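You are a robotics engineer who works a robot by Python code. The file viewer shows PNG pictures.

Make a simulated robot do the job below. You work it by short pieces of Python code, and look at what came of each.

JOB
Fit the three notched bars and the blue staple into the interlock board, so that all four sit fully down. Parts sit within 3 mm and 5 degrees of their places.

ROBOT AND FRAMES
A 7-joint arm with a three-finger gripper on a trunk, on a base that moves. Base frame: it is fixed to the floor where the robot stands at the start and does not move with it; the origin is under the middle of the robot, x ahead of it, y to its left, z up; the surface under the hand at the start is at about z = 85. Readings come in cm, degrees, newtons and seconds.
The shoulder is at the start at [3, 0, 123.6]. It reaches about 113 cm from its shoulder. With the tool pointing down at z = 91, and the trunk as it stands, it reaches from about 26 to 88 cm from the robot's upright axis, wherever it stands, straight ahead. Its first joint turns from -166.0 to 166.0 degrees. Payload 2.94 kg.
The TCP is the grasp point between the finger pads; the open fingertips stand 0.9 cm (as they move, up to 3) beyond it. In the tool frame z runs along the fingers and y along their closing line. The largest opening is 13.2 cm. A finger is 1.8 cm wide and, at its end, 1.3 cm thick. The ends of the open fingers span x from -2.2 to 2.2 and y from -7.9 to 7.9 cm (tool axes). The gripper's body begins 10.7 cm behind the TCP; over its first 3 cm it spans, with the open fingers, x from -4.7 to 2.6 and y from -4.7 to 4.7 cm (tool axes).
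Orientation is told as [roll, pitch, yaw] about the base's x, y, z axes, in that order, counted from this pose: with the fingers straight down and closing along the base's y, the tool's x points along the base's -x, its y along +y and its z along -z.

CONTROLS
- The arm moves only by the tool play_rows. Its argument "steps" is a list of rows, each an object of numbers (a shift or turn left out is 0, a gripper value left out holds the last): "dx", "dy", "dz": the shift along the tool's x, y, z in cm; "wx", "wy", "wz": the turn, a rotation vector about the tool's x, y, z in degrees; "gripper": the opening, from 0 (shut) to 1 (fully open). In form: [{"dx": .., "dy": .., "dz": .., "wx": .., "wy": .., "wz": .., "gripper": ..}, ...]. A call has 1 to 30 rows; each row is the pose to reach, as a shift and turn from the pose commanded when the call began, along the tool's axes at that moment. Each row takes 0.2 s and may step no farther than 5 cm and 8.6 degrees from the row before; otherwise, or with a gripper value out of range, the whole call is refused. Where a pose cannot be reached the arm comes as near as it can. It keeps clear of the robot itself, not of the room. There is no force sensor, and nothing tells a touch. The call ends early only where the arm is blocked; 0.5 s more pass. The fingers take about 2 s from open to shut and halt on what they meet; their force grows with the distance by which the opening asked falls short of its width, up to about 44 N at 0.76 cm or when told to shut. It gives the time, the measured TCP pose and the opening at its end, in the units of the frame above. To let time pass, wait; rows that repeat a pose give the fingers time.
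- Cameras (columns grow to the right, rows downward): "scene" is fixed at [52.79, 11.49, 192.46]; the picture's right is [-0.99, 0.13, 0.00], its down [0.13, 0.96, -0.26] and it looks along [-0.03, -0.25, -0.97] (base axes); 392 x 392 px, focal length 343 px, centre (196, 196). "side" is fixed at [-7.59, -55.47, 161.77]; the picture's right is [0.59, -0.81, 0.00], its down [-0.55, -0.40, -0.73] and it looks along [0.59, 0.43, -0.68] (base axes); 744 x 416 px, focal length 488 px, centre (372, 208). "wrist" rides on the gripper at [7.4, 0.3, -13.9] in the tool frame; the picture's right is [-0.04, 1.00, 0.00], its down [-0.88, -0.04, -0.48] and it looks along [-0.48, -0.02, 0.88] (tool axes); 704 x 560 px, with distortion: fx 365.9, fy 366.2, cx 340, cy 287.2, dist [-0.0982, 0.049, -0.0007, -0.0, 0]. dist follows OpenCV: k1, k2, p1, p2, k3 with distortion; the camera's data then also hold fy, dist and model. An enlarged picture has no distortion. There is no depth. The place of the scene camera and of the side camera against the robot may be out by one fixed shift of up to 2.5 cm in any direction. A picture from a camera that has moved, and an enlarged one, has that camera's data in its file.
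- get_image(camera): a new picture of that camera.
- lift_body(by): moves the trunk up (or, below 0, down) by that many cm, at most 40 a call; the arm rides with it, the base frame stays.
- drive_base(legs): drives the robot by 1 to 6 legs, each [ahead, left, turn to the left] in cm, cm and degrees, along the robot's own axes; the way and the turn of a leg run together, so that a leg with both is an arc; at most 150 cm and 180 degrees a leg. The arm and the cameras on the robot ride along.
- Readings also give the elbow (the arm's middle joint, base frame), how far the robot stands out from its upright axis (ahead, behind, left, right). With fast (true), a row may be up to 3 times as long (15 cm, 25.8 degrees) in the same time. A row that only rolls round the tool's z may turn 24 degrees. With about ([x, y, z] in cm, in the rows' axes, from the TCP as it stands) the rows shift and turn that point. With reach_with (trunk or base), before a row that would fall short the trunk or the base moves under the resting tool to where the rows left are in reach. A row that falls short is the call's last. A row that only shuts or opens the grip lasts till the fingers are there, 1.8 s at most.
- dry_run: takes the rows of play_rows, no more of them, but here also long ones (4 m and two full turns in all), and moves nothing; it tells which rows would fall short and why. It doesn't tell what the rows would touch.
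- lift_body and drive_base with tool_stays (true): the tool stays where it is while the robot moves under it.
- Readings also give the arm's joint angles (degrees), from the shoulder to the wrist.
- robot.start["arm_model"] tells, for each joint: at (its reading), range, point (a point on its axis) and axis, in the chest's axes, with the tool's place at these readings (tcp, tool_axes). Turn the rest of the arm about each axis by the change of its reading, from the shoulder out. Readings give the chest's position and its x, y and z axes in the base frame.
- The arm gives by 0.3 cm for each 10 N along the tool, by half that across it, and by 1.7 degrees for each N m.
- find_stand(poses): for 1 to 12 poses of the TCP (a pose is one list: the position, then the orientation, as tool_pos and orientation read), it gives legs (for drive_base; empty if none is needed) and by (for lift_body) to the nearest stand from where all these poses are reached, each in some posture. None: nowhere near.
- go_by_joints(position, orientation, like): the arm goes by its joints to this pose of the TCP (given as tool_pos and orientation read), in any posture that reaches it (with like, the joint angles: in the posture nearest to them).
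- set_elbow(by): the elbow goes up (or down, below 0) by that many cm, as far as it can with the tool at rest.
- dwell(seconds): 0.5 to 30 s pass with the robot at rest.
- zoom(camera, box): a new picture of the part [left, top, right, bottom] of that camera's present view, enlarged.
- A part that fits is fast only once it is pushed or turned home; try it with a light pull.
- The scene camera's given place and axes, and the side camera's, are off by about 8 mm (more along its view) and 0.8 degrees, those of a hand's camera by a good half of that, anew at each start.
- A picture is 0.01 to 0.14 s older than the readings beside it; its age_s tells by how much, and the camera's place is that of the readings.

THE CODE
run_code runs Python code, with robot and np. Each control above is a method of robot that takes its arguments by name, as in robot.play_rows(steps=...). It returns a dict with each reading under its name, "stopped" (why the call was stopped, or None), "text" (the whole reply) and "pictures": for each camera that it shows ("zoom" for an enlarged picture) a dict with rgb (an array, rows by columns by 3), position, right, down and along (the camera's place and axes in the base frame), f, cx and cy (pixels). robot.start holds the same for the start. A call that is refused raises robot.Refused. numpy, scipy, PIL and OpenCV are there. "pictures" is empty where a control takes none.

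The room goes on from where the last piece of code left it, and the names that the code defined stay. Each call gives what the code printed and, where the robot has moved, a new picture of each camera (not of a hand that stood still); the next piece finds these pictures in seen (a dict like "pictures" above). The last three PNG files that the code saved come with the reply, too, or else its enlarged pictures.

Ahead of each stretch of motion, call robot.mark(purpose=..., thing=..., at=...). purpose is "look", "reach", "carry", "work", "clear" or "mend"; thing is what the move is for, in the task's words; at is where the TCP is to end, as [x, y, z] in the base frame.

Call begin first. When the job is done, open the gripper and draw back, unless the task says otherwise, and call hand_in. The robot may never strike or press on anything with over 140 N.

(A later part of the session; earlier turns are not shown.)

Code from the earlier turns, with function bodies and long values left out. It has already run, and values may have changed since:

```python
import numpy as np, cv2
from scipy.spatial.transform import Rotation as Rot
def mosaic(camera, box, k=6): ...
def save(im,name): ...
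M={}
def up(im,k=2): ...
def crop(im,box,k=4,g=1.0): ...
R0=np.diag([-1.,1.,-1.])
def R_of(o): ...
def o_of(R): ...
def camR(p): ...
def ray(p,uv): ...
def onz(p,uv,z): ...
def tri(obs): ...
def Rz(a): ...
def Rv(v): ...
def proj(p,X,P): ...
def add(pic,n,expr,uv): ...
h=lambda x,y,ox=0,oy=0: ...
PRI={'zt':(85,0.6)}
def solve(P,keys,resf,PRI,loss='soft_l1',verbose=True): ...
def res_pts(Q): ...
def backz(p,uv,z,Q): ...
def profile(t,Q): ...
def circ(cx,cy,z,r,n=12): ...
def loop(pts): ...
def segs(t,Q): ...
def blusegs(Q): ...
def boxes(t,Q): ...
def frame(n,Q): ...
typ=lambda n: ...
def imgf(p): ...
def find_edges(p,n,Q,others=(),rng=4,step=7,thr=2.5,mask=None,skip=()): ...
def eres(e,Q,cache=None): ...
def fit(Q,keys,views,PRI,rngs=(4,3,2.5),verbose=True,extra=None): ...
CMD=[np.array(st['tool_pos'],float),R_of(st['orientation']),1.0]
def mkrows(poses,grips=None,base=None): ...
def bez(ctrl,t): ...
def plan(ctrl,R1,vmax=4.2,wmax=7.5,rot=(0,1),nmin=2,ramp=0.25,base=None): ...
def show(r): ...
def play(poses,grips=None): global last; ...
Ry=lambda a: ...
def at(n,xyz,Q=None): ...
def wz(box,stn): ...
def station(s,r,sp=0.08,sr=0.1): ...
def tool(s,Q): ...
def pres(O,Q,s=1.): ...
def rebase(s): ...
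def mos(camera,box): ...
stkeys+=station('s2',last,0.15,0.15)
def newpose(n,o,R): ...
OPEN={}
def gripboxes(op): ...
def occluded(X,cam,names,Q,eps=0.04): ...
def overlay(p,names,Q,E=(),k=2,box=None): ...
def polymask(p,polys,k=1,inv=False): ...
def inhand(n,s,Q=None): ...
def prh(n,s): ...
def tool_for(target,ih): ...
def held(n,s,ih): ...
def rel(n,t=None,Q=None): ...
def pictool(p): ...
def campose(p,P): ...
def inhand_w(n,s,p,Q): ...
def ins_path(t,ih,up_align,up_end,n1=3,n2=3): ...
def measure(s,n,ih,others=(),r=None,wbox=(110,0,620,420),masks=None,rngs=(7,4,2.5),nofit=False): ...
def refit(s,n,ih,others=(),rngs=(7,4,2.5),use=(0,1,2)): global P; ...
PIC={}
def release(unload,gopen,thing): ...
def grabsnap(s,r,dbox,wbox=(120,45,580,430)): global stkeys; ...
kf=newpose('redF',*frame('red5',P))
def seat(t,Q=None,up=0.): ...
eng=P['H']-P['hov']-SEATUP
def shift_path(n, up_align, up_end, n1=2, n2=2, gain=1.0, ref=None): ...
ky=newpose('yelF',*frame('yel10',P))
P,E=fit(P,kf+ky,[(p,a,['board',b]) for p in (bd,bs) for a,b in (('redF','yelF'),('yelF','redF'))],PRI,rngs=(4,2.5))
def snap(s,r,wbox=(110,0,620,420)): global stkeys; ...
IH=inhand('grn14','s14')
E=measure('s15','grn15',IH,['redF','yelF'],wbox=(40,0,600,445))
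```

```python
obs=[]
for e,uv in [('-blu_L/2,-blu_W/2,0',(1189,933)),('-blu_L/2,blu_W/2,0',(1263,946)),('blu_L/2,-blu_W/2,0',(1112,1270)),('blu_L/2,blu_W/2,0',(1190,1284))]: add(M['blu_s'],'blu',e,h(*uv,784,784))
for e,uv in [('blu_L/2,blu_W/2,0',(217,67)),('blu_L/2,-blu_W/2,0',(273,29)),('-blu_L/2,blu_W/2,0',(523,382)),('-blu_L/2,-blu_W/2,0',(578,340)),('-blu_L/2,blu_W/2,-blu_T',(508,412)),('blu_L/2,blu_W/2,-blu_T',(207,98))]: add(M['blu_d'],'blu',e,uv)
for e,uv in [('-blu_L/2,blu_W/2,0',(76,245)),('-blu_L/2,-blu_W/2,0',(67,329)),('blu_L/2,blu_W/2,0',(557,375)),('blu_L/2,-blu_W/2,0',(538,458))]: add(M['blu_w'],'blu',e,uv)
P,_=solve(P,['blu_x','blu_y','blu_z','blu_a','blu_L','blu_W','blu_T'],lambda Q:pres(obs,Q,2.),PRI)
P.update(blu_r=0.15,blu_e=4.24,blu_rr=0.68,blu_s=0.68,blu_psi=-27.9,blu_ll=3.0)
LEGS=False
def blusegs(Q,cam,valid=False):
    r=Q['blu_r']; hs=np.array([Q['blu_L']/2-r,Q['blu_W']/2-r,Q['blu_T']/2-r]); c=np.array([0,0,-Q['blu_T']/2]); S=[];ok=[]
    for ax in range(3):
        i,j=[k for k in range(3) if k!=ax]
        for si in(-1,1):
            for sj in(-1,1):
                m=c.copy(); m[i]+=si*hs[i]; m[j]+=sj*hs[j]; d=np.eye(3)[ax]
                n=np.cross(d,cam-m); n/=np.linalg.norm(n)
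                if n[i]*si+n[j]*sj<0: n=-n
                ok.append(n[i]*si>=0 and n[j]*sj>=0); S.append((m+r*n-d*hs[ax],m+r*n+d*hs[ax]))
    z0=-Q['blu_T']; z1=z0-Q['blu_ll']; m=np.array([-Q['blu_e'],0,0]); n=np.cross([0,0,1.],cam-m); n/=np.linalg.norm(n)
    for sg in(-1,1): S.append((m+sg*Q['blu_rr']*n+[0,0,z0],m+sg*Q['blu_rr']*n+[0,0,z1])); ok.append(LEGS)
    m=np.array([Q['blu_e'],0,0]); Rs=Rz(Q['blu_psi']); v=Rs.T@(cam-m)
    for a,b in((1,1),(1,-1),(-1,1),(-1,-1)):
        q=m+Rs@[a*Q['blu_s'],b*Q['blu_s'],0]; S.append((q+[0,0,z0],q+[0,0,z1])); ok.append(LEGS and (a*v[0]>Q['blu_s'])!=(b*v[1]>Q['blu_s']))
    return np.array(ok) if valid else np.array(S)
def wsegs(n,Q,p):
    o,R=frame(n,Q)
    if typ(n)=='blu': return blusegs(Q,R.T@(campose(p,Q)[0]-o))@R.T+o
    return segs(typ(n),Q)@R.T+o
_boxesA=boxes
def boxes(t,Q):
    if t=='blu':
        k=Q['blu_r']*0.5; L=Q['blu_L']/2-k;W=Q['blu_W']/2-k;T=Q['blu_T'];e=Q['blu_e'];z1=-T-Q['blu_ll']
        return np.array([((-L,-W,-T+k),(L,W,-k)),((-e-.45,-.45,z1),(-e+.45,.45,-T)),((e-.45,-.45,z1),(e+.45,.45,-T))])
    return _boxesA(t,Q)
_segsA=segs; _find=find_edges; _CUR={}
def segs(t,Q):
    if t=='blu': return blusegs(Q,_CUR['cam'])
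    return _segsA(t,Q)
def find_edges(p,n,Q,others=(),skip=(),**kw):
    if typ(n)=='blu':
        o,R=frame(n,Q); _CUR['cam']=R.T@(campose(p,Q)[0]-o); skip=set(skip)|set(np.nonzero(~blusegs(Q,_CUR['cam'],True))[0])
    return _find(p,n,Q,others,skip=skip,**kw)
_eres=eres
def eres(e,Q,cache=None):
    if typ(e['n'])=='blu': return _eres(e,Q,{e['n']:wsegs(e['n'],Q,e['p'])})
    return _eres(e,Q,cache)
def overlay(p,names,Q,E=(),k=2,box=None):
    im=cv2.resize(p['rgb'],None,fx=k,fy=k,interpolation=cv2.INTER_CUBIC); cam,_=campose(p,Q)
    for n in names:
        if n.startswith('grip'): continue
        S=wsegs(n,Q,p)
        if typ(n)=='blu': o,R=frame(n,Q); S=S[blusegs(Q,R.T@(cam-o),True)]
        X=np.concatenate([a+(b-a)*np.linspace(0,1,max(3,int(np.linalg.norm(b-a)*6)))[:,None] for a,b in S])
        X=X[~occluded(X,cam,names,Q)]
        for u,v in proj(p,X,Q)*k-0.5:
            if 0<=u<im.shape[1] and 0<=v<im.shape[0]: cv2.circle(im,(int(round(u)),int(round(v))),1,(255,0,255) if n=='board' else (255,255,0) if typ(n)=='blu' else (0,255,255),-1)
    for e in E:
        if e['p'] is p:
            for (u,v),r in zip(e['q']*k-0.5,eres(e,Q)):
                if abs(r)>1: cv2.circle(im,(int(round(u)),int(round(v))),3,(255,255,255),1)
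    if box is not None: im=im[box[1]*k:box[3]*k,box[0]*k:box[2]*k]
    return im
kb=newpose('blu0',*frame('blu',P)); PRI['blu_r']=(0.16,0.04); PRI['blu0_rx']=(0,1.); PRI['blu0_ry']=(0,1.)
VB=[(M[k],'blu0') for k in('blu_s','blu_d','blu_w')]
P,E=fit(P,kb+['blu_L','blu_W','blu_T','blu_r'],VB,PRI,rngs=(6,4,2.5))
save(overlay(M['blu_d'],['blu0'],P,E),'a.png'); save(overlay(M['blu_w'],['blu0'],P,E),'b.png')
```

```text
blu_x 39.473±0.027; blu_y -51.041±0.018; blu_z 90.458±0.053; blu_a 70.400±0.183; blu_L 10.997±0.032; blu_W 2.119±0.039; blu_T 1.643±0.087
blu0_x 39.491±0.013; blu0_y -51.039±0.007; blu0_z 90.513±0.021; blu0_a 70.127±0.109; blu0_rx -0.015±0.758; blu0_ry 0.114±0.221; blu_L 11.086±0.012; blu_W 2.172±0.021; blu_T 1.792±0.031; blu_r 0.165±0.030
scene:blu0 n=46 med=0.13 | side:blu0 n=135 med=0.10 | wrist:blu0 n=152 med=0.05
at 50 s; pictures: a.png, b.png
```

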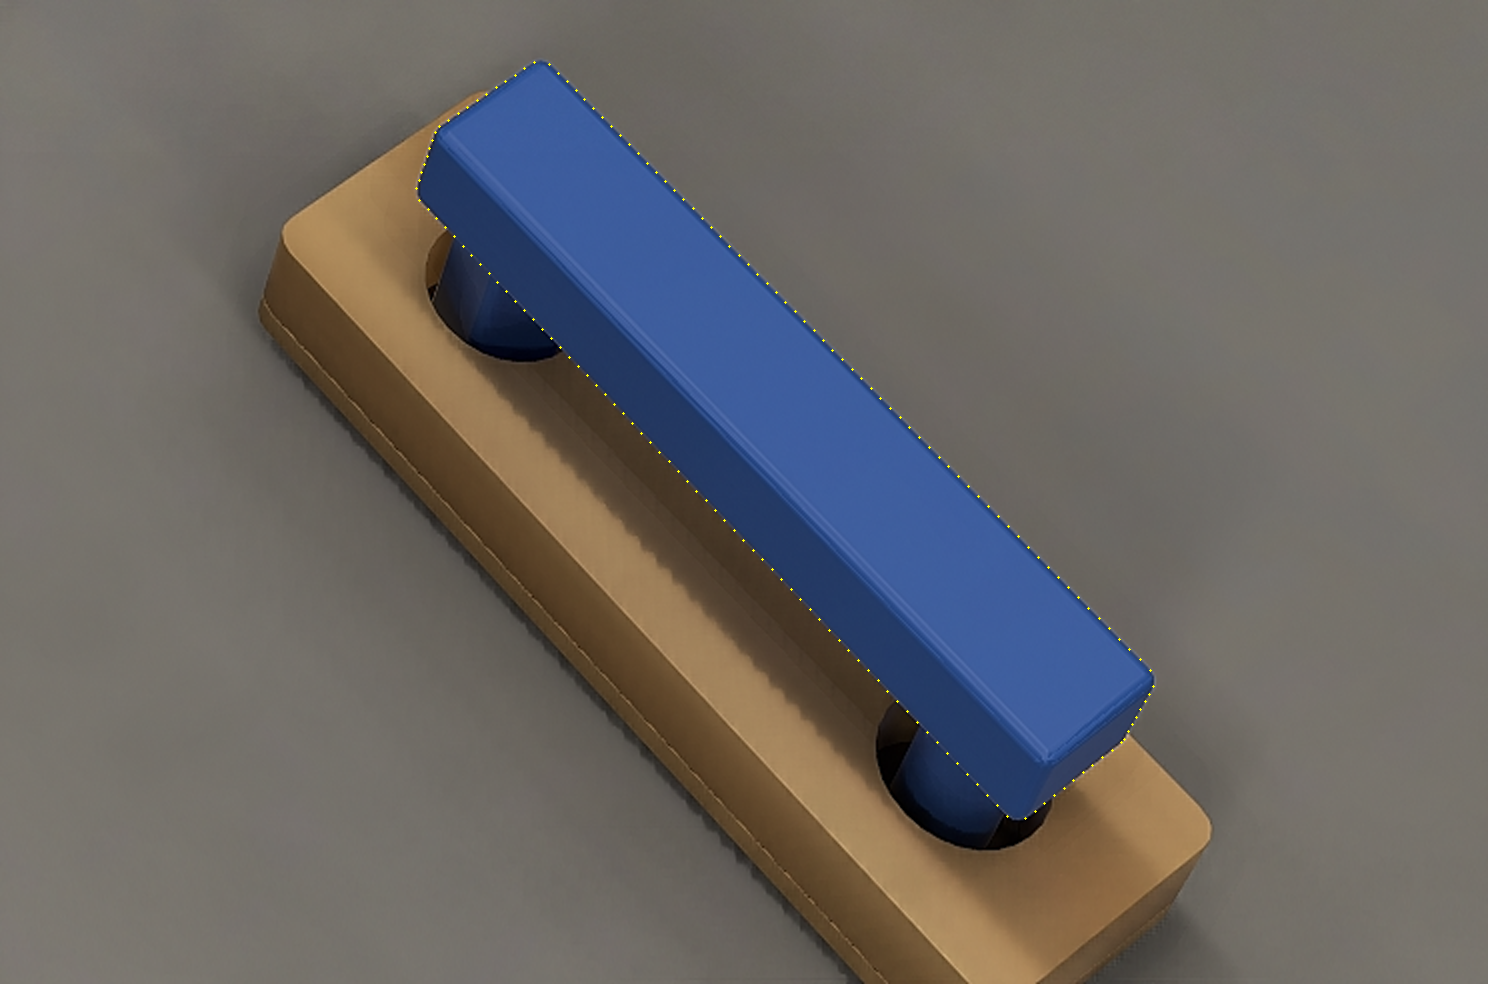

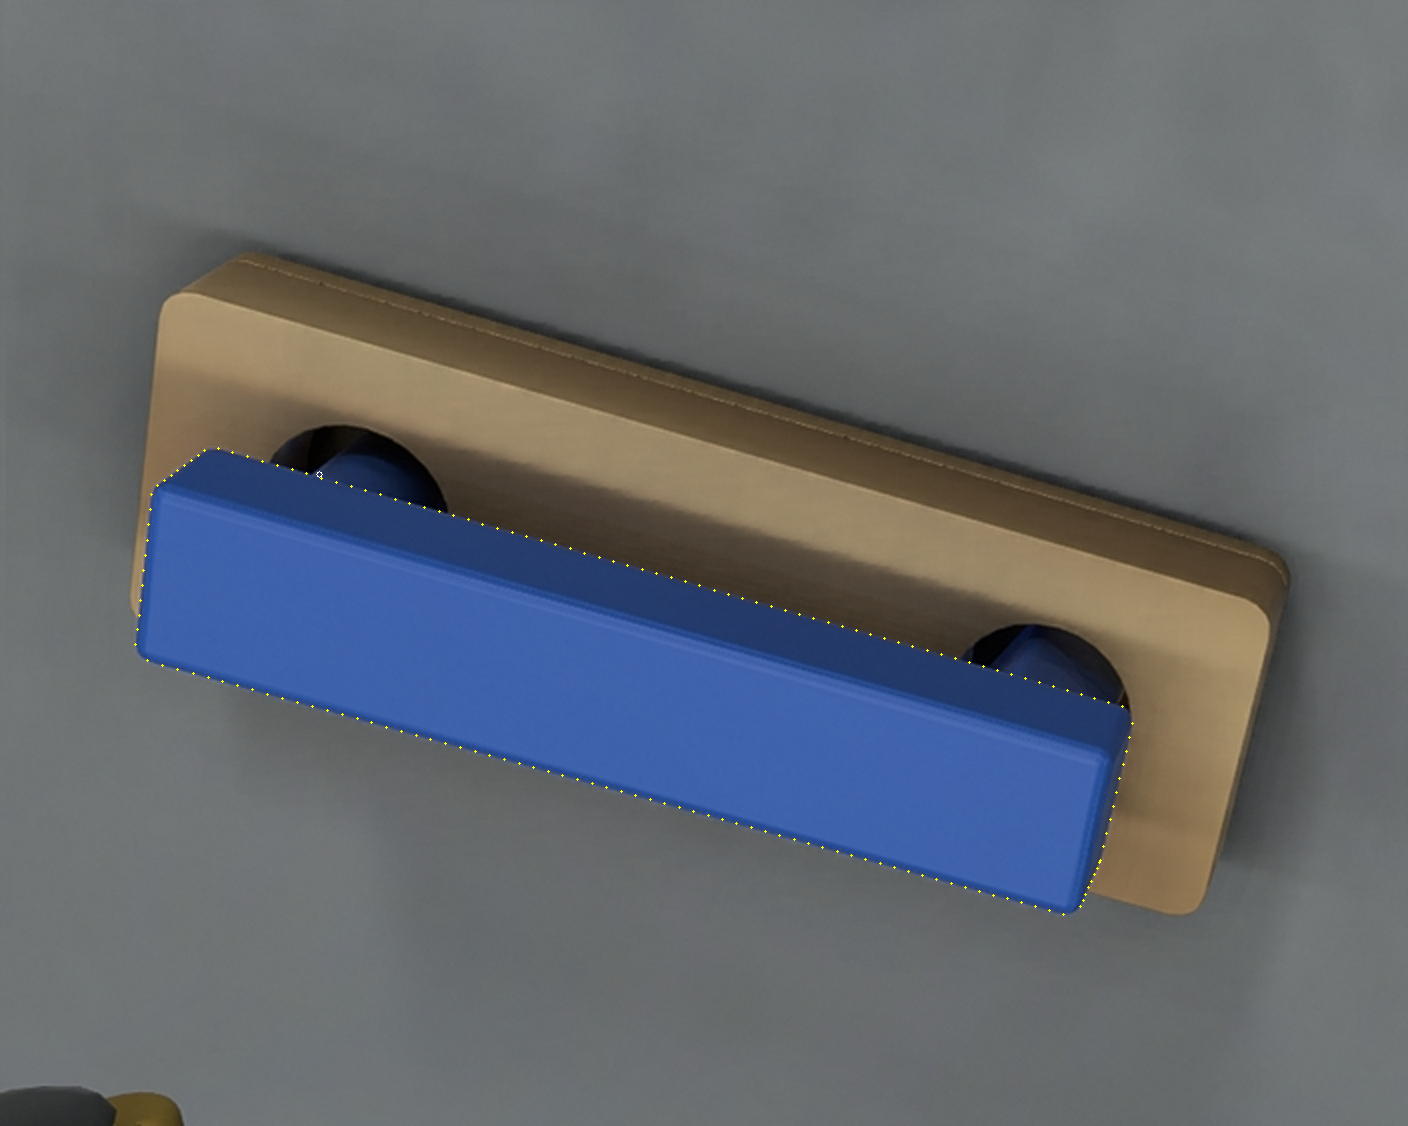

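```python
r=release(0.33,0.37,'green notched bar')
g=np.array([P['blu0_x'],P['blu0_y'],P['blu0_z']+1.6]); print(g)
robot.mark(purpose='reach',thing='blue staple',at=[float(x) for x in g])
c0=CMD[0].copy()
ps=plan([c0+[0,0,8],c0+[0,0,10],g+[0,0,9],g+[0,0,8],g],Ry(P['blu0_a']),vmax=3.3,rot=(0.2,0.8),ramp=0.36)
print(np.array([np.r_[p,o_of(R)[2]] for p,R in ps]).round(1))
print(robot.dry_run(steps=mkrows(ps))['text'])
n=len(ps)
r=play(ps+[ps[-1]]*2,[None]*(n+1)+[0.0])
```

```text
{'t': 51.8, 'tool_pos': [39.81, -22.18, 91.04], 'orientation': [0.0, 0.2, 70.4], 'opening': 4.91, 'joint angles': [31.2, 10.3, 43.4, 106.4, -0.2, 19.5, -101.3], 'stopped': None, 'chest position': [0.48, -0.11, 123.55], 'robot x, y, heading': [-0.13, -0.36, -0.1]}
cmd [ 39.81 -22.12  91.05] [-0.31  0.13 70.31] meas-cmd [-0.   -0.06 -0.01] [0.31 0.07 0.09]
[ 39.49101752 -51.03899204  92.11333875]
[[ 39.8 -22.1  91.3  70.3]
 [ 39.8 -22.1  92.   70.3]
 [ 39.8 -22.2  93.2  70.3]
 [ 39.8 -22.4  94.8  70.3]
 [ 39.8 -23.5  96.6  70.3]
 [ 39.8 -25.5  98.1  70.3]
 [ 39.7 -28.4  99.1  70.3]
 [ 39.7 -31.6  99.6  70.2]
 [ 39.7 -34.8  99.9  70.2]
 [ 39.6 -38.  100.   70.2]
 [ 39.6 -41.2  99.9  70.2]
 [ 39.6 -44.4  99.6  70.2]
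 [ 39.5 -47.3  98.8  70.1]
 [ 39.5 -49.5  97.6  70.1]
 [ 39.5 -50.7  95.8  70.1]
 [ 39.5 -51.   94.2  70.1]
 [ 39.5 -51.   93.1  70.1]
 [ 39.5 -51.   92.3  70.1]
 [ 39.5 -51.   92.1  70.1]]
every row is in reach
{'t': 57.3, 'tool_pos': [39.47, -51.2, 92.17], 'orientation': [0.1, 0.1, 70.4], 'opening': 2.18, 'joint angles': [54.6, 31.4, 31.5, 78.9, -0.1, 37.9, -124.8], 'stopped': None, 'chest position': [0.36, -0.41, 123.42], 'robot x, y, heading': [-0.13, -0.36, -0.1]}
cmd [ 39.49 -51.04  92.11] [ 0.    0.   70.13] meas-cmd [-0.02 -0.16  0.06] [0.1  0.1  0.27]
at 57 s; pictures: scene, wrist, side
```

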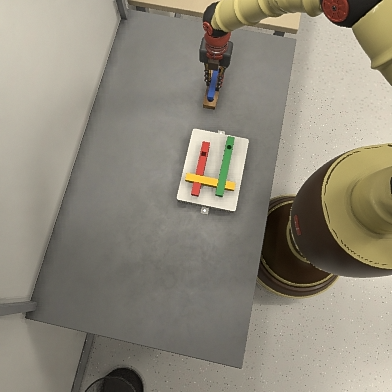

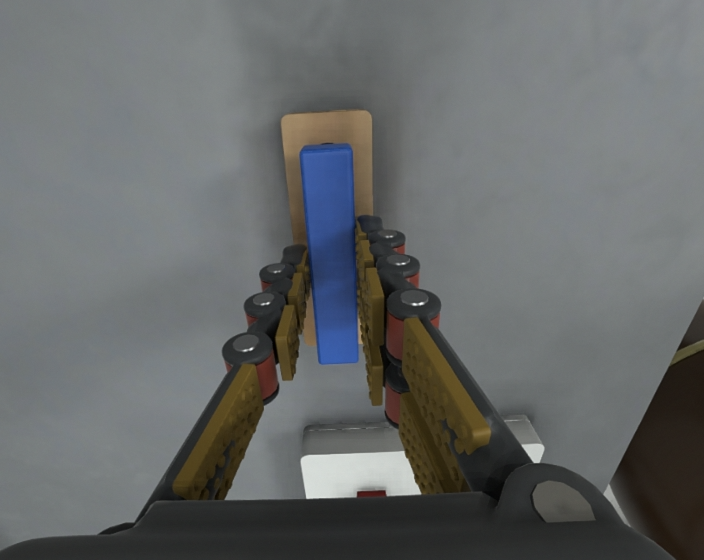

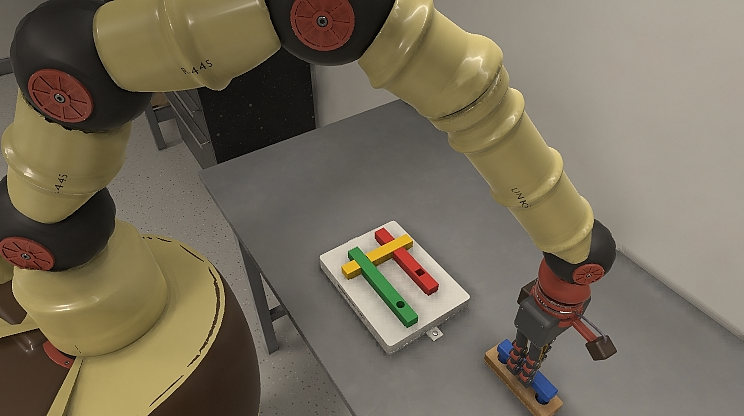

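```python
sk,w16,d16=grabsnap('s16',last,[462,334,586,416],wbox=(150,95,510,385))
s16=mos('scene',[180,56,245,121])
k16=newpose('blu16',*frame('blu0',P)); PRI['blu16_rx']=(0,0.5)
V16=[(p,'blu16',['grip_s16']) for p in (w16,d16,s16)]
P,E=fit(P,k16+sk,V16,PRI,rngs=(12,6,2.5)); prh('blu16','s16'); print(tool('s16',P)[0],o_of(tool('s16',P)[1]))
save(np.hstack([overlay(w16,['blu16','grip_s16'],P,E,k=1)[:490],overlay(d16,['blu16','grip_s16'],P,E,k=1)[:490]]),'a.png')
bd=mos('side',[332,215,456,345]); bs=mos('scene',[176,130,241,205])
kg=newpose('grnF',*frame('grn15',P))
F3=['redF','yelF','grnF']
P,E=fit(P,kf+ky+kg,[(p,a,['board']+[b for b in F3 if b!=a]) for p in (bd,bs) for a in F3],PRI,rngs=(4,2.5))
for n in F3: rel(n)
save(overlay(bs,['board']+F3,P,E),'b.png')
hR=at('redF',(P['red_h'],0,0)); hG=at('grnF',(P['grn_h'],0,0)); dv=hR-hG
print(hR,hG,np.linalg.norm(dv),np.degrees(np.arctan2(dv[1],dv[0])))
```

```text
blu16_x 39.471±0.017; blu16_y -51.029±0.007; blu16_z 90.522±0.027; blu16_a 70.151±0.136; blu16_rx -0.219±0.455; blu16_ry 0.082±0.271; s16_0 0.031±0.018; s16_1 0.109±0.011; s16_2 -0.066±0.033; s16_3 0.010±0.119; s16_4 -0.001±0.120; s16_5 -0.035±0.109
wrist:blu16 n=126 med=0.25 | side:blu16 n=64 med=0.09 | scene:blu16 n=26 med=0.38
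in hand [-0.053  0.005  1.584] [-0.29  0.03 -0.19]
[ 39.46085468 -51.07929153  92.10668002] [ 0.06922071  0.05651655 70.34184047]
redF_x 47.871±0.007; redF_y -21.916±0.005; redF_z 89.796±0.010; redF_a 70.330±0.043; redF_rx 0.042±0.319; redF_ry -0.001±0.070; yelF_x 45.476±0.007; yelF_y -17.046±0.005; yelF_z 89.796±0.010; yelF_a -19.985±0.054; yelF_rx -0.002±0.325; yelF_ry -0.056±0.080; grnF_x 39.970±0.006; grnF_y -21.659±0.005; grnF_z 89.801±0.010; grnF_a 70.105±0.039; grnF_rx -0.302±0.358; grnF_ry 0.016±0.063
side:redF n=174 med=0.09 | side:yelF n=148 med=0.10 | side:grnF n=215 med=0.22 | scene:redF n=100 med=0.22 | scene:yelF n=78 med=0.14 | scene:grnF n=91 med=0.13
redF vs seat (along,across,up) [-0.012 -0.012  0.003] bottom [-0.012 -0.009] rot [ 0.04 -0.    0.16]
yelF vs seat (along,across,up) [-0.021 -0.017  0.004] bottom [-0.017 -0.017] rot [-0.   -0.06 -0.15]
grnF vs seat (along,across,up) [0.049 0.008 0.008] bottom [ 0.048 -0.015] rot [-0.3   0.02 -0.06]
[ 46.27548998 -26.37894416  89.79609877] [ 37.844079   -27.53458363  89.80225138] 8.510242744773379 7.804534646033612
at 57 s; pictures: a.png, b.png
```

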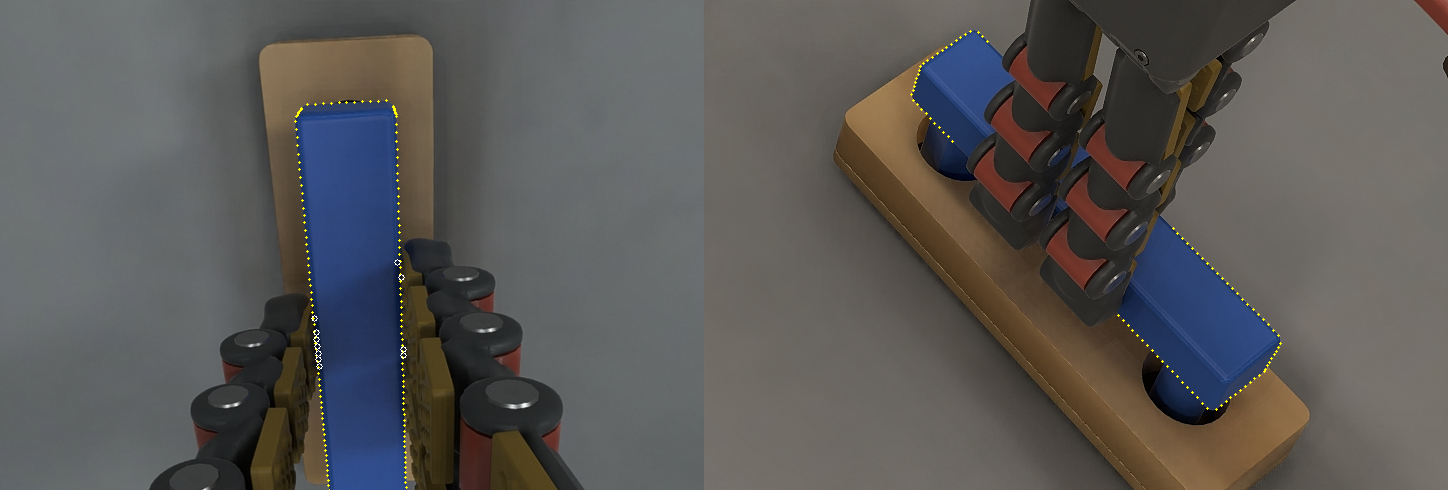

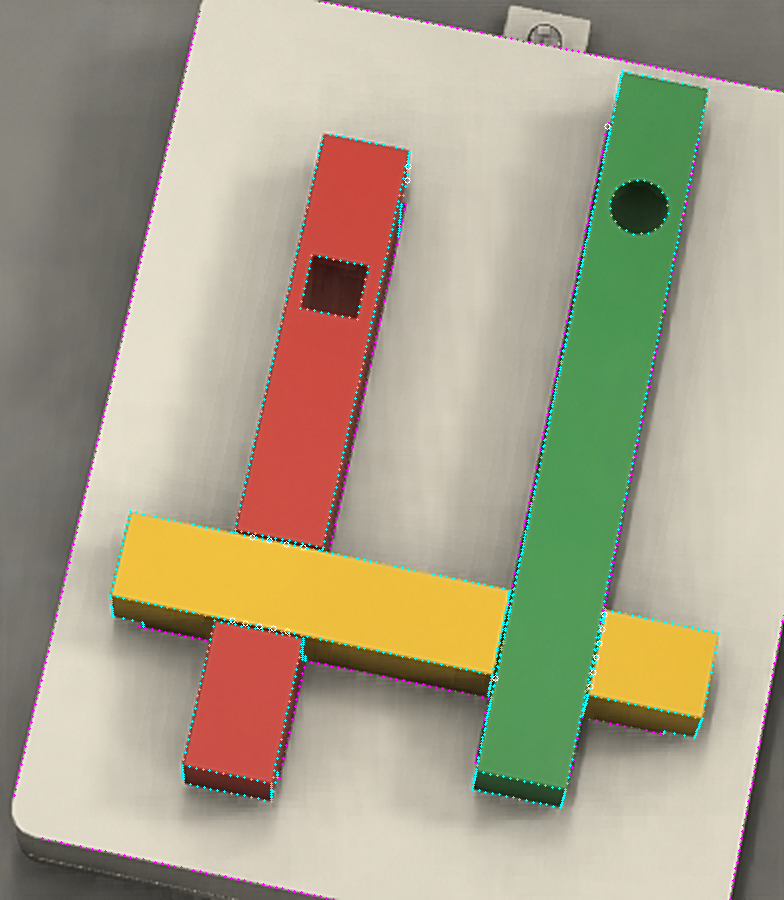

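```python
_seat=seat
def seat(t,Q=None,up=0.):
    Q=Q or P
    if t=='blu':
        a=at('redF',(Q['red_h'],0,0),Q); b=at('grnF',(Q['grn_h'],0,0),Q); d=a-b
        return (a+b)/2+[0,0,Q['blu_T']+up],Rz(np.degrees(np.arctan2(d[1],d[0])))
    return _seat(t,Q,up)
IH=inhand('blu16','s16'); IH=(IH[0],R0@Rv([0,0.03,-0.17]))
tp,tR=tool_for(seat('blu',up=4.35),IH); print(tp,o_of(tR))
rebase('s16')
robot.mark(purpose='carry',thing='blue staple',at=[float(x) for x in tool_for(seat('blu'),IH)[0]])
c0=CMD[0].copy()
ps=plan([c0+[0,0,5],c0+[0,0,8],c0+[0,0,10],c0+[0,0,12],tp+[0,0,5],tp+[0,0,4],tp],tR,vmax=2.8,wmax=7.,rot=(0.28,0.88),ramp=0.36)
print(np.array([np.r_[p,o_of(R)[2]] for p,R in ps]).round(2))
print(robot.dry_run(steps=mkrows(ps))['text'])
r=play(ps)
def snap(s,r,wbox=(110,0,620,420)):
    global stkeys
    k=station(s,r,0.15,0.2); stkeys+=k; OPEN[s]=r['opening']
    return k,wz(wbox,s),mos('side',[345,235,469,340]),mos('scene',[182,125,247,190])
measure('s17','blu17',IH,nofit=True,wbox=(60,20,600,450))
LEGS=True
w,d,sc=PIC['s17']; names=['board']+F3+['blu17','grip_s17']
save(overlay(w,names,P),'a.png'); save(overlay(d,names,P),'b.png'); save(overlay(sc,names,P),'c.png')
```

```text
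[ 42.0075309  -26.96936259  97.52492951] [-0.00004451 -0.02999996  7.97453466]
[[ 39.46 -51.08  92.29  70.34]
 [ 39.46 -51.08  92.85  70.34]
 [ 39.46 -51.08  93.77  70.34]
 [ 39.46 -51.08  95.07  70.34]
 [ 39.46 -51.04  96.74  70.34]
 [ 39.49 -50.76  98.75  70.13]
 [ 39.64 -49.39 100.67  67.69]
 [ 39.9  -46.96 101.7   62.55]
 [ 40.17 -44.35 102.15  56.05]
 [ 40.45 -41.7  102.32  49.55]
 [ 40.73 -39.05 102.32  43.06]
 [ 41.01 -36.4  102.18  36.56]
 [ 41.29 -33.77 101.9   30.06]
 [ 41.54 -31.41 101.48  23.57]
 [ 41.74 -29.46 100.92  17.07]
 [ 41.9  -27.99 100.16  11.44]
 [ 41.98 -27.18  99.17   8.46]
 [ 42.01 -26.99  98.27   7.97]
 [ 42.01 -26.97  97.71   7.97]
 [ 42.01 -26.97  97.52   7.97]]
every row is in reach
{'t': 61.5, 'tool_pos': [42.14, -27.12, 97.63], 'orientation': [-0.1, -0.4, 7.7], 'opening': 2.18, 'joint angles': [35.1, 8.6, 37.9, 102.8, 0.6, 30.3, -43.2], 'stopped': None, 'chest position': [0.46, -0.12, 123.53], 'robot x, y, heading': [-0.13, -0.36, -0.1]}
cmd [ 42.01 -26.97  97.52] [-0.   -0.03  7.97] meas-cmd [ 0.13 -0.15  0.11] [-0.1  -0.37 -0.27]
at 62 s; pictures: scene, wrist, side, a.png, b.png, c.png
```

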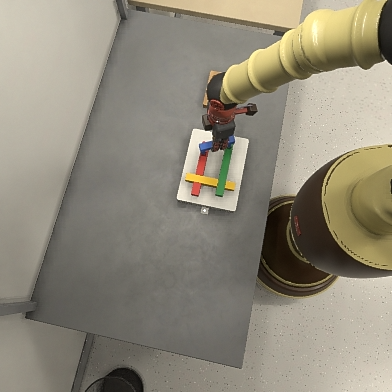

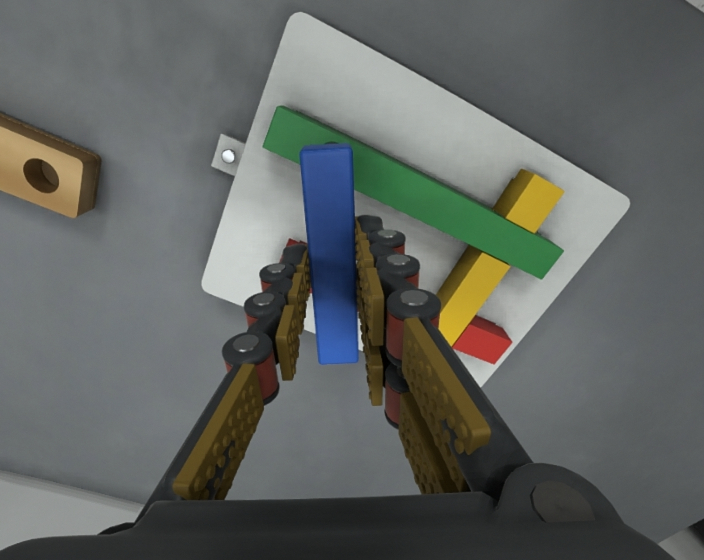

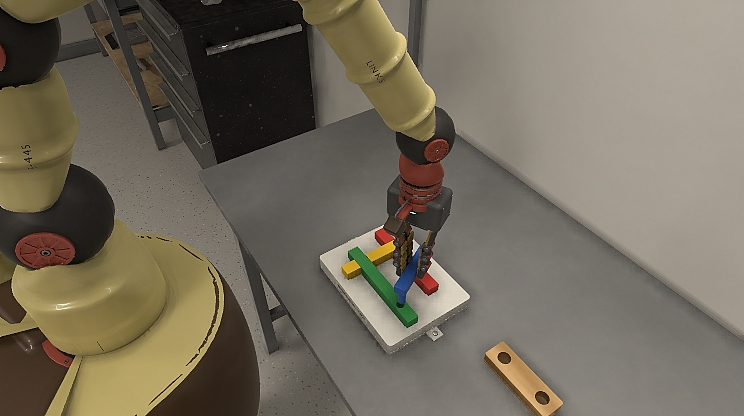

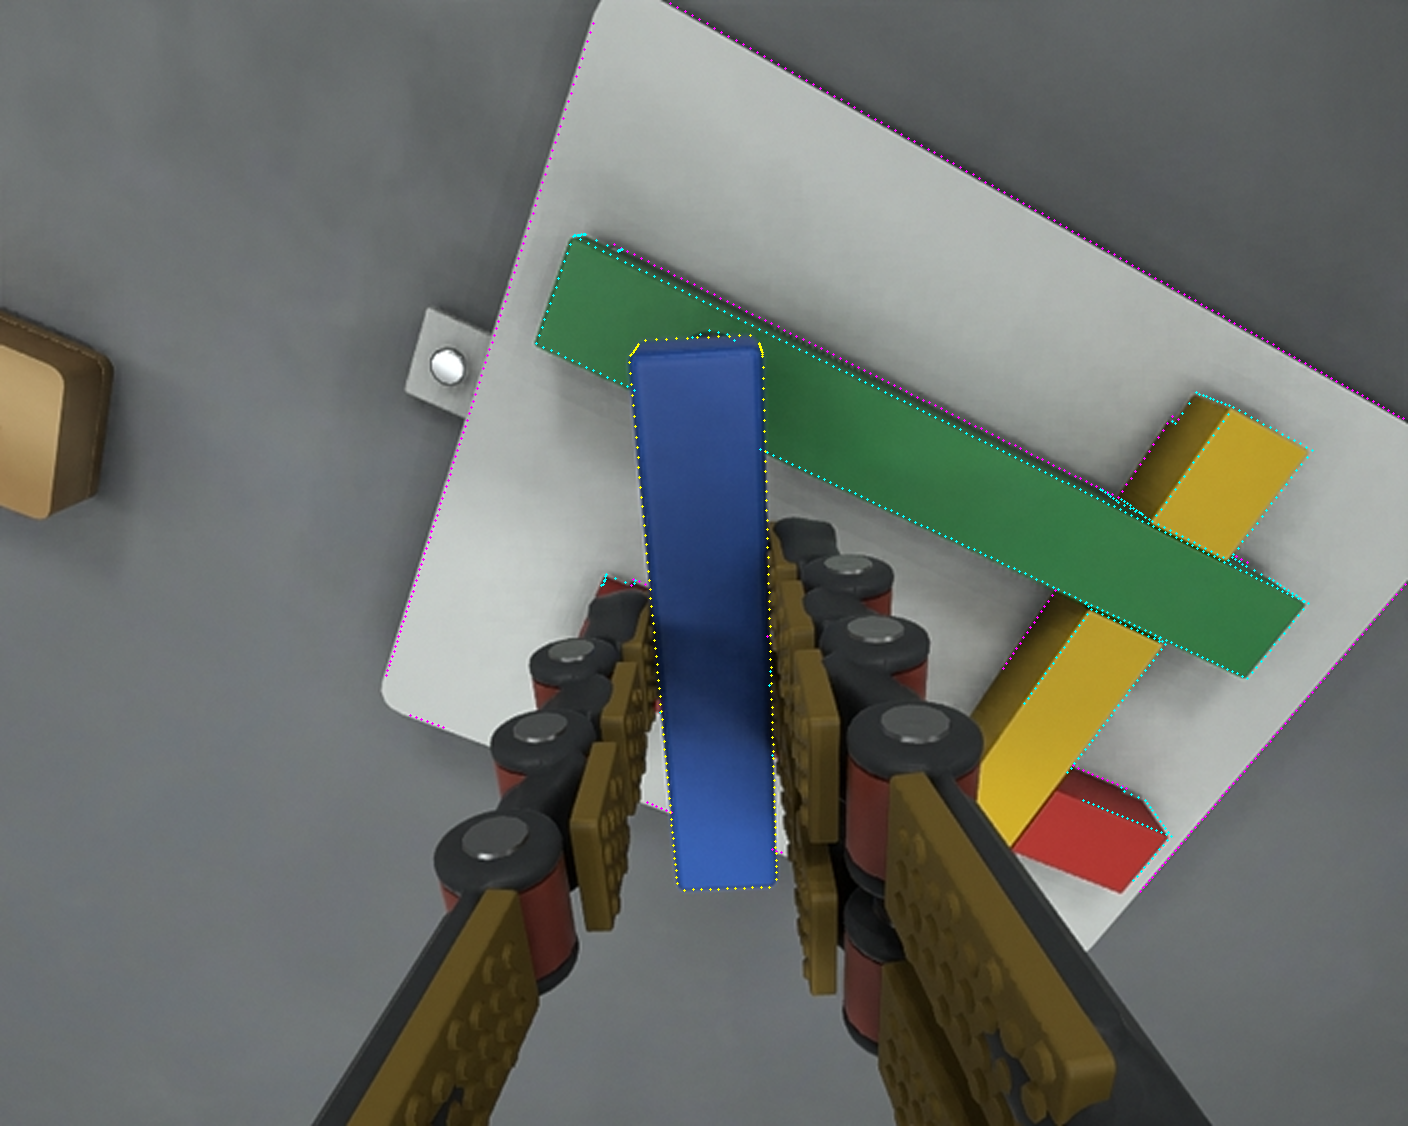

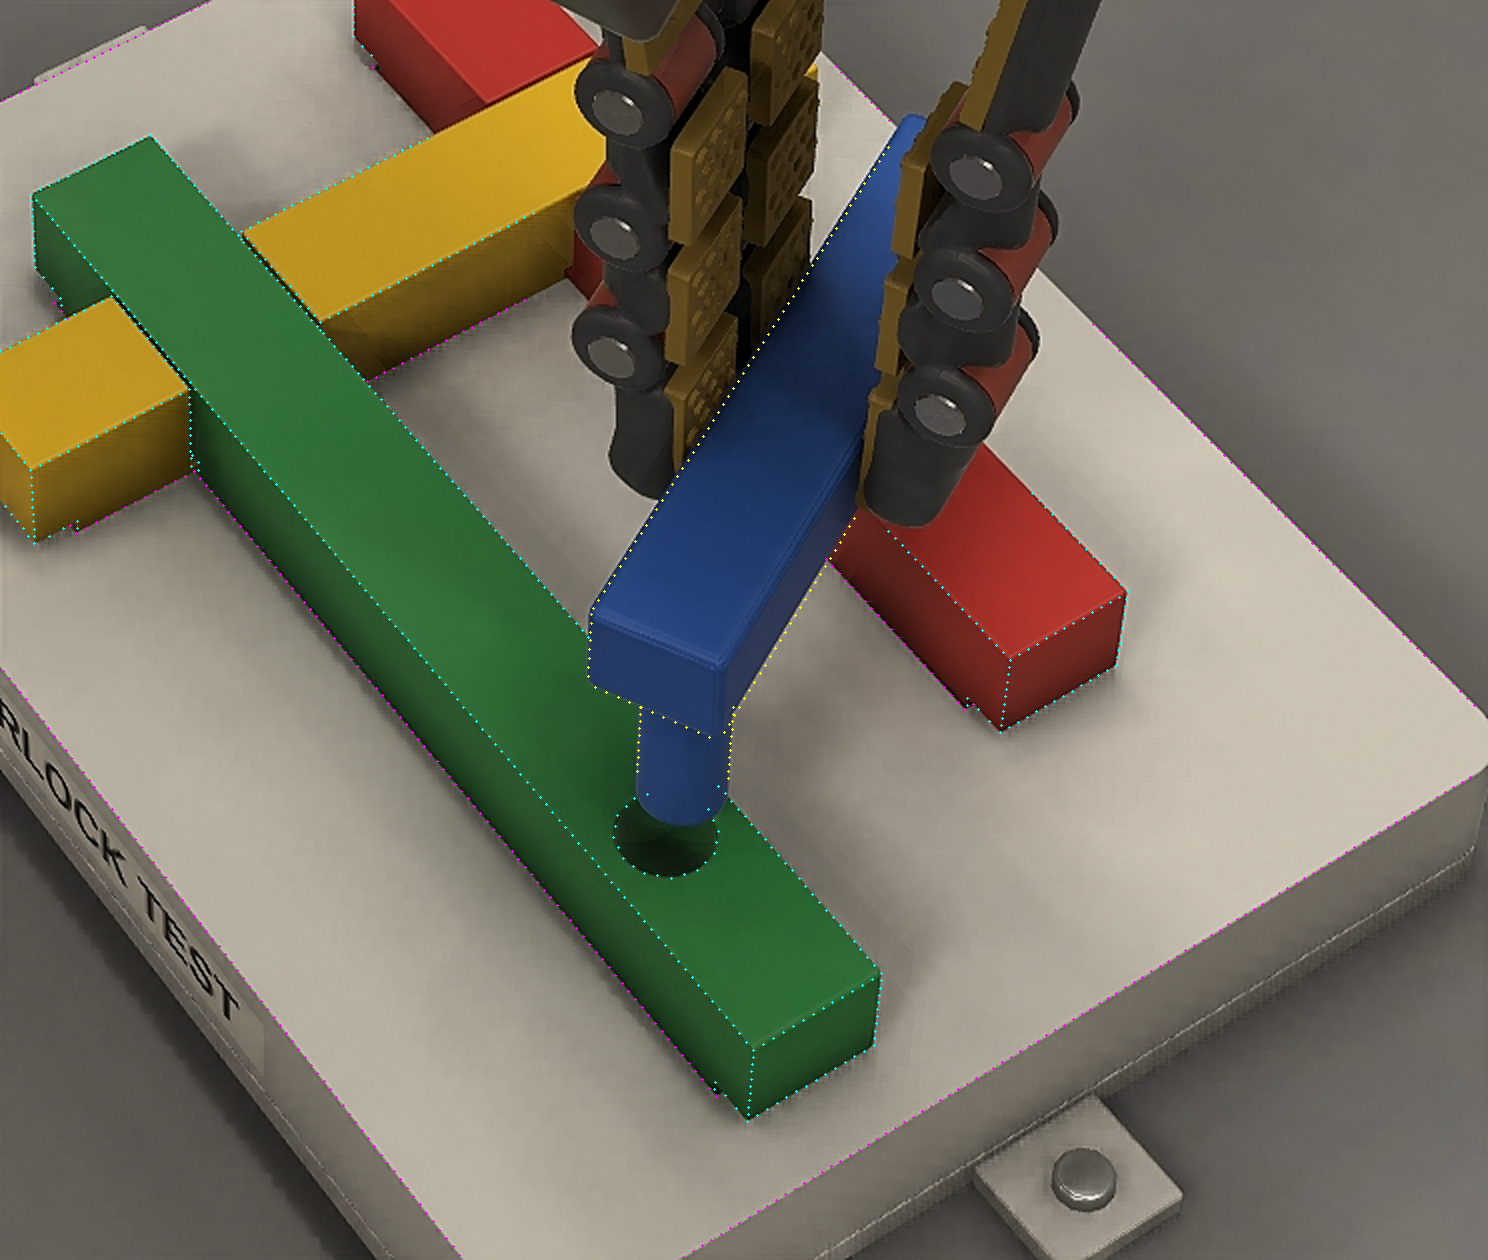

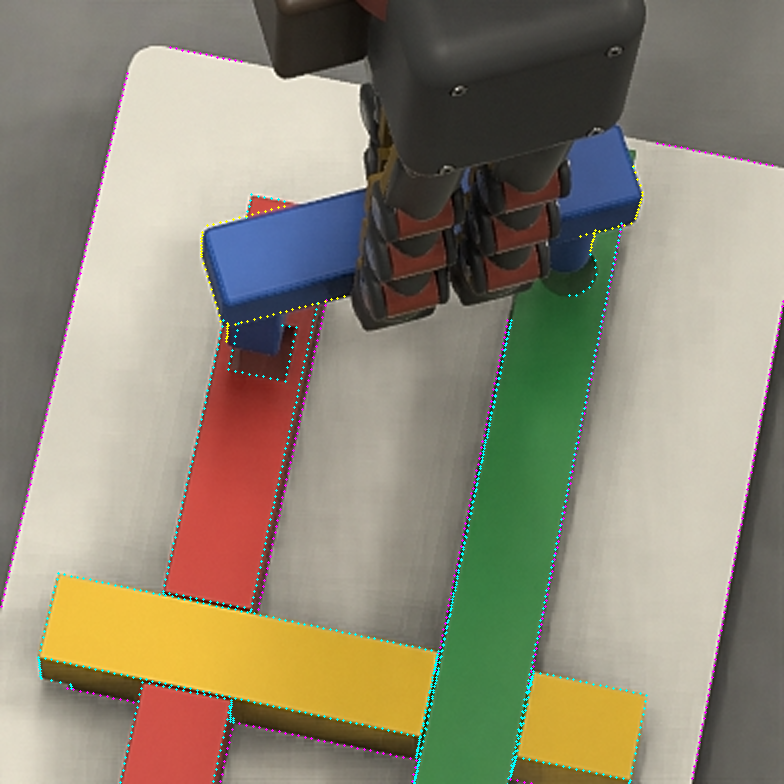

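```python
_bs=blusegs
def blusegs(Q,cam,valid=False):
    base=_bs(Q,cam,valid); z1=-Q['blu_T']-Q['blu_ll']; S=[];ok=[]
    m=np.array([-Q['blu_e'],0,z1]); a0=np.degrees(np.arctan2((cam-m)[1],(cam-m)[0])); rr=Q['blu_rr']*1.005
    for a in (-60,-30,0,30,60):
        c=m+Rz(a0+a)@[rr,0,0]; t=Rz(a0+a)@[0,1,0]; S.append((c-t*0.33,c+t*0.33)); ok.append(LEGS)
    m=np.array([Q['blu_e'],0,z1]); s=Q['blu_s']
    for k in range(4):
        Rs=Rz(Q['blu_psi']+90*k); S.append((m+Rs@[s,-s,0],m+Rs@[s,s,0])); ok.append(LEGS and (Rs.T@(cam-m))[0]>s)
    return np.r_[base,ok] if valid else np.concatenate([base,np.array(S)])
P['blu_ll']=3.45
s='s17'; sk=[f's17_{i}' for i in range(6)]; oth=['board']+F3+['blu17','grip_s17']
ex=lambda a:[x for x in oth if x!=a]
P,E=fit(P,sk,[(w,a,ex(a)) for a in ['board','grnF','yelF']],PRI,rngs=(6,3))
k17=held('blu17','s17',IH)
def ihprior(n,s,ih,sp=0.03,sr=0.25):
    def f(Q):
        o,R=inhand(n,s,Q); return np.r_[(o-ih[0])/sp,Rot.from_matrix(ih[1].T@R).as_rotvec(degrees=True)/sr]
    return f
V17=[(p,a,ex(a)) for p in (w,d,sc) for a in ('board','blu17')]+[(w,'grnF',ex('grnF'))]
PRI.update(blu_e=(4.27,0.05),blu_rr=(0.68,0.05),blu_s=(0.68,0.05),blu_psi=(-27.9,0.5),blu_ll=(3.45,0.3))
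P,E=fit(P,sk+k17+['blu_e','blu_rr','blu_s','blu_psi','blu_ll'],V17,PRI,rngs=(5,3,2.5),extra=ihprior('blu17','s17',IH))
def relb(n):
    o,R=frame(n,P); z=-P['blu_T']-P['blu_ll']; rel(n); Rb=Rz(P['byaw'])
    a=o+R@[P['blu_e'],0,z]-at('redF',(P['red_h'],0,0)); b=o+R@[-P['blu_e'],0,z]-at('grnF',(P['grn_h'],0,0))
    print('square tip vs hole (u,v,z)',(Rb.T@a).round(3),'round tip',(Rb.T@b).round(3))
relb('blu17'); prh('blu17','s17'); print(tool(s,P)[0]-CMD[0],o_of(tool(s,P)[1])-o_of(CMD[1]))
save(overlay(d,oth,P,E,k=5,box=[270,280,390,450]),'a.png'); save(overlay(sc,oth,P,E,k=5,box=[85,50,335,210]),'b.png')
```

```text
s17_0 -0.008±0.016; s17_1 0.057±0.017; s17_2 -0.020±0.018; s17_3 0.017±0.082; s17_4 0.041±0.085; s17_5 0.022±0.044
wrist:board n=188 med=0.14 | wrist:grnF n=113 med=0.42 | wrist:yelF n=47 med=0.05
s17_0 -0.002±0.012; s17_1 0.055±0.011; s17_2 -0.011±0.016; s17_3 0.007±0.056; s17_4 0.076±0.073; s17_5 0.007±0.049; blu17_x 42.175±0.009; blu17_y -27.062±0.007; blu17_z 96.035±0.014; blu17_a 7.653±0.082; blu17_rx -0.290±0.200; blu17_ry -0.184±0.142; blu_e 4.225±0.023; blu_rr 0.698±0.007; blu_s 0.667±0.026; blu_psi -27.898±0.499; blu_ll 3.318±0.041
wrist:board n=189 med=0.15 | wrist:blu17 n=78 med=0.17 | side:board n=254 med=0.06 | side:blu17 n=80 med=0.10 | scene:board n=174 med=0.11 | scene:blu17 n=24 med=0.12 | wrist:grnF n=106 med=0.48
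blu17 vs seat (along,across,up) [ 0.1   -0.12   4.444] bottom [ 0.114 -0.142] rot [-0.29 -0.18 -0.15]
square tip vs hole (u,v,z) [ 0.149 -0.099  1.143] round tip [ 0.193 -0.051  1.11 ]
in hand [-0.055 -0.004  1.58 ] [-0.29  0.1  -0.07]
[ 0.10491493 -0.09721081  0.09015788] [ 0.00180646 -0.25779768 -0.24920335]
at 62 s; pictures: a.png, b.png
```

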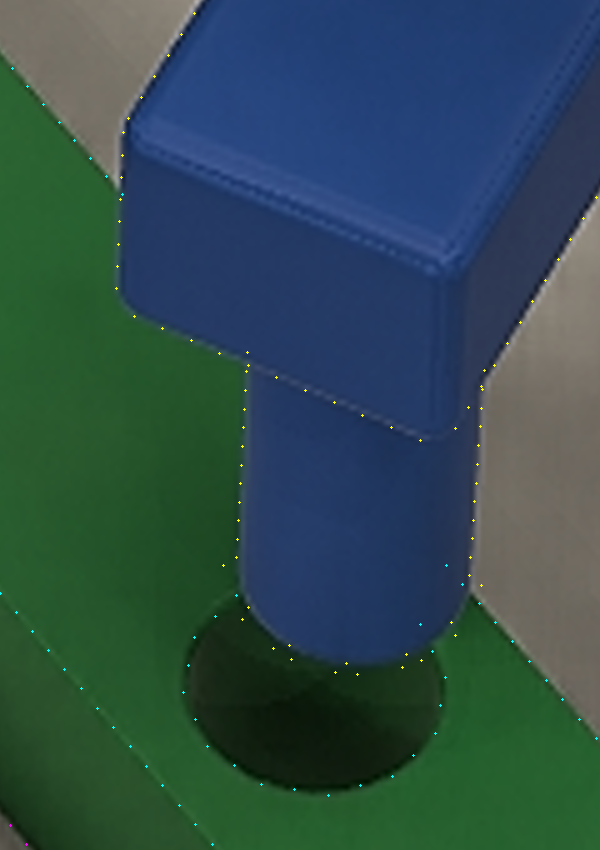

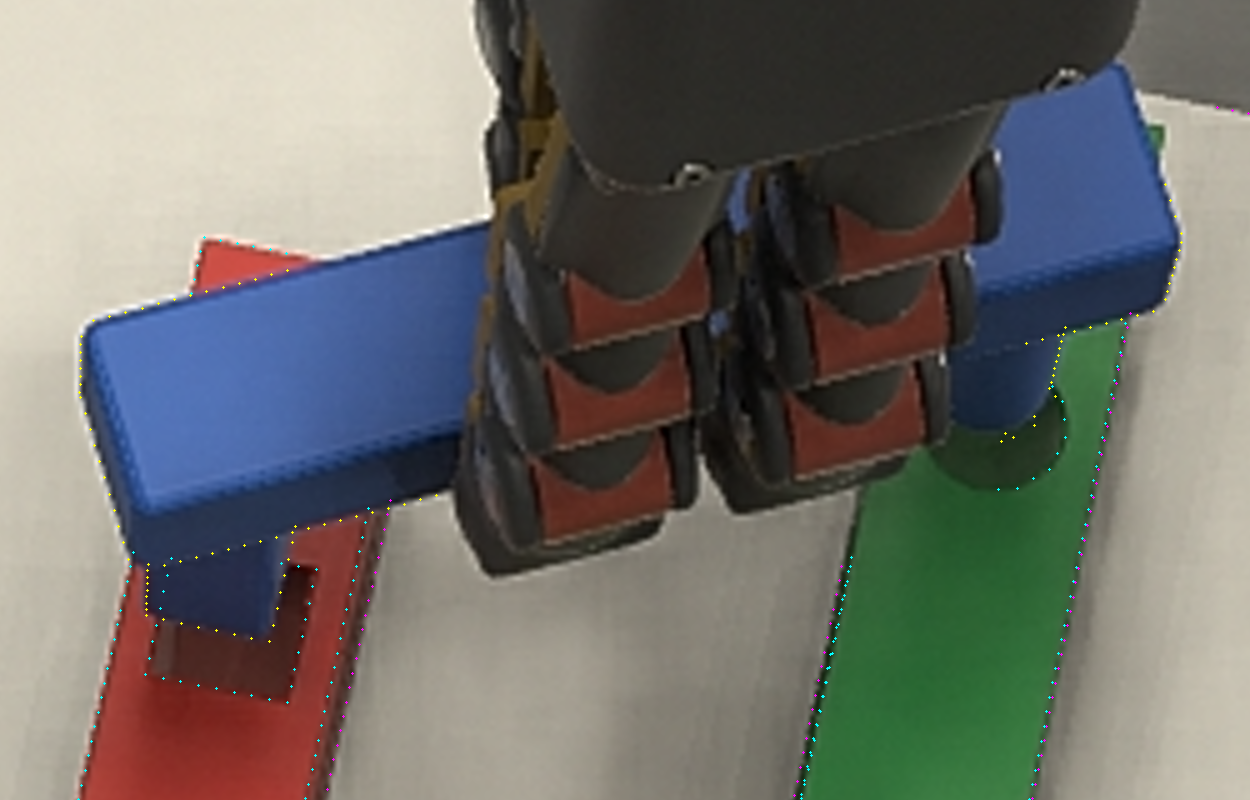

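```python
IH=inhand('blu17','s17'); rebase('s17')
LL=P['blu_ll']; tipref=[0,0,-P['blu_T']-LL]
r=play(shift_path('blu17',LL+0.65,LL+0.25,n1=2,n2=2,gain=0.72,ref=tipref))
def measb(s,n):
    global P,E
    measure(s,n,IH,nofit=True,wbox=(60,20,600,450))
    w,d,sc=PIC[s]; sk=[f'{s}_{i}' for i in range(6)]; oth=['board']+F3+[n,'grip_'+s]
    ex=lambda a:[x for x in oth if x!=a]
    P,E=fit(P,sk,[(w,a,ex(a)) for a in ['board','grnF','yelF']],PRI,rngs=(6,3),verbose=False)
    k=held(n,s,IH)
    V=[(p,a,ex(a)) for p in (w,d,sc) for a in ('board',n)]
    P,E=fit(P,sk+k,V,PRI,rngs=(5,3,2.5),extra=ihprior(n,s,IH,0.04,0.4))
    relb(n); prh(n,s); print('tool-cmd',(tool(s,P)[0]-CMD[0]).round(3),(o_of(tool(s,P)[1])-o_of(CMD[1])).round(2))
    save(overlay(d,oth,P,E,k=2,box=[200,60,650,520]),'a.png'); save(overlay(sc,oth,P,E,k=5,box=[85,50,335,210]),'b.png')
measb('s18','blu18')
```

```text
shift [-0.097  0.093 -0.876]
{'t': 62.6, 'tool_pos': [42.09, -27.17, 96.76], 'orientation': [0.0, -0.3, 7.7], 'opening': 2.18, 'joint angles': [35.0, 9.2, 38.5, 102.6, 0.5, 29.3, -43.2], 'stopped': None, 'chest position': [0.46, -0.13, 123.53], 'robot x, y, heading': [-0.13, -0.36, -0.1]}
cmd [ 42.02 -26.97  96.74] [ 0.   -0.29  7.73] meas-cmd [ 0.07 -0.2   0.02] [-0.   -0.01 -0.03]
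s18_0 -0.064±0.013; s18_1 0.111±0.011; s18_2 -0.035±0.017; s18_3 -0.014±0.059; s18_4 0.037±0.076; s18_5 0.033±0.055; blu18_x 42.088±0.009; blu18_y -26.976±0.007; blu18_z 95.110±0.014; blu18_a 7.685±0.082; blu18_rx -0.283±0.151; blu18_ry -0.274±0.154
wrist:board n=192 med=0.13 | wrist:blu18 n=79 med=0.20 | side:board n=254 med=0.06 | side:blu18 n=78 med=0.09 | scene:board n=170 med=0.11 | scene:blu18 n=24 med=0.13
blu18 vs seat (along,across,up) [ 0.025 -0.023  3.519] bottom [ 0.046 -0.045] rot [-0.28 -0.27 -0.12]
square tip vs hole (u,v,z) [ 0.043 -0.042  0.225] round tip [0.09  0.002 0.178]
in hand [-0.05  -0.     1.587] [-0.35 -0.03 -0.07]
tool-cmd [ 0.017 -0.012 -0.042] [0.07 0.04 0.03]
at 63 s; pictures: scene, wrist, side, a.png, b.png
```

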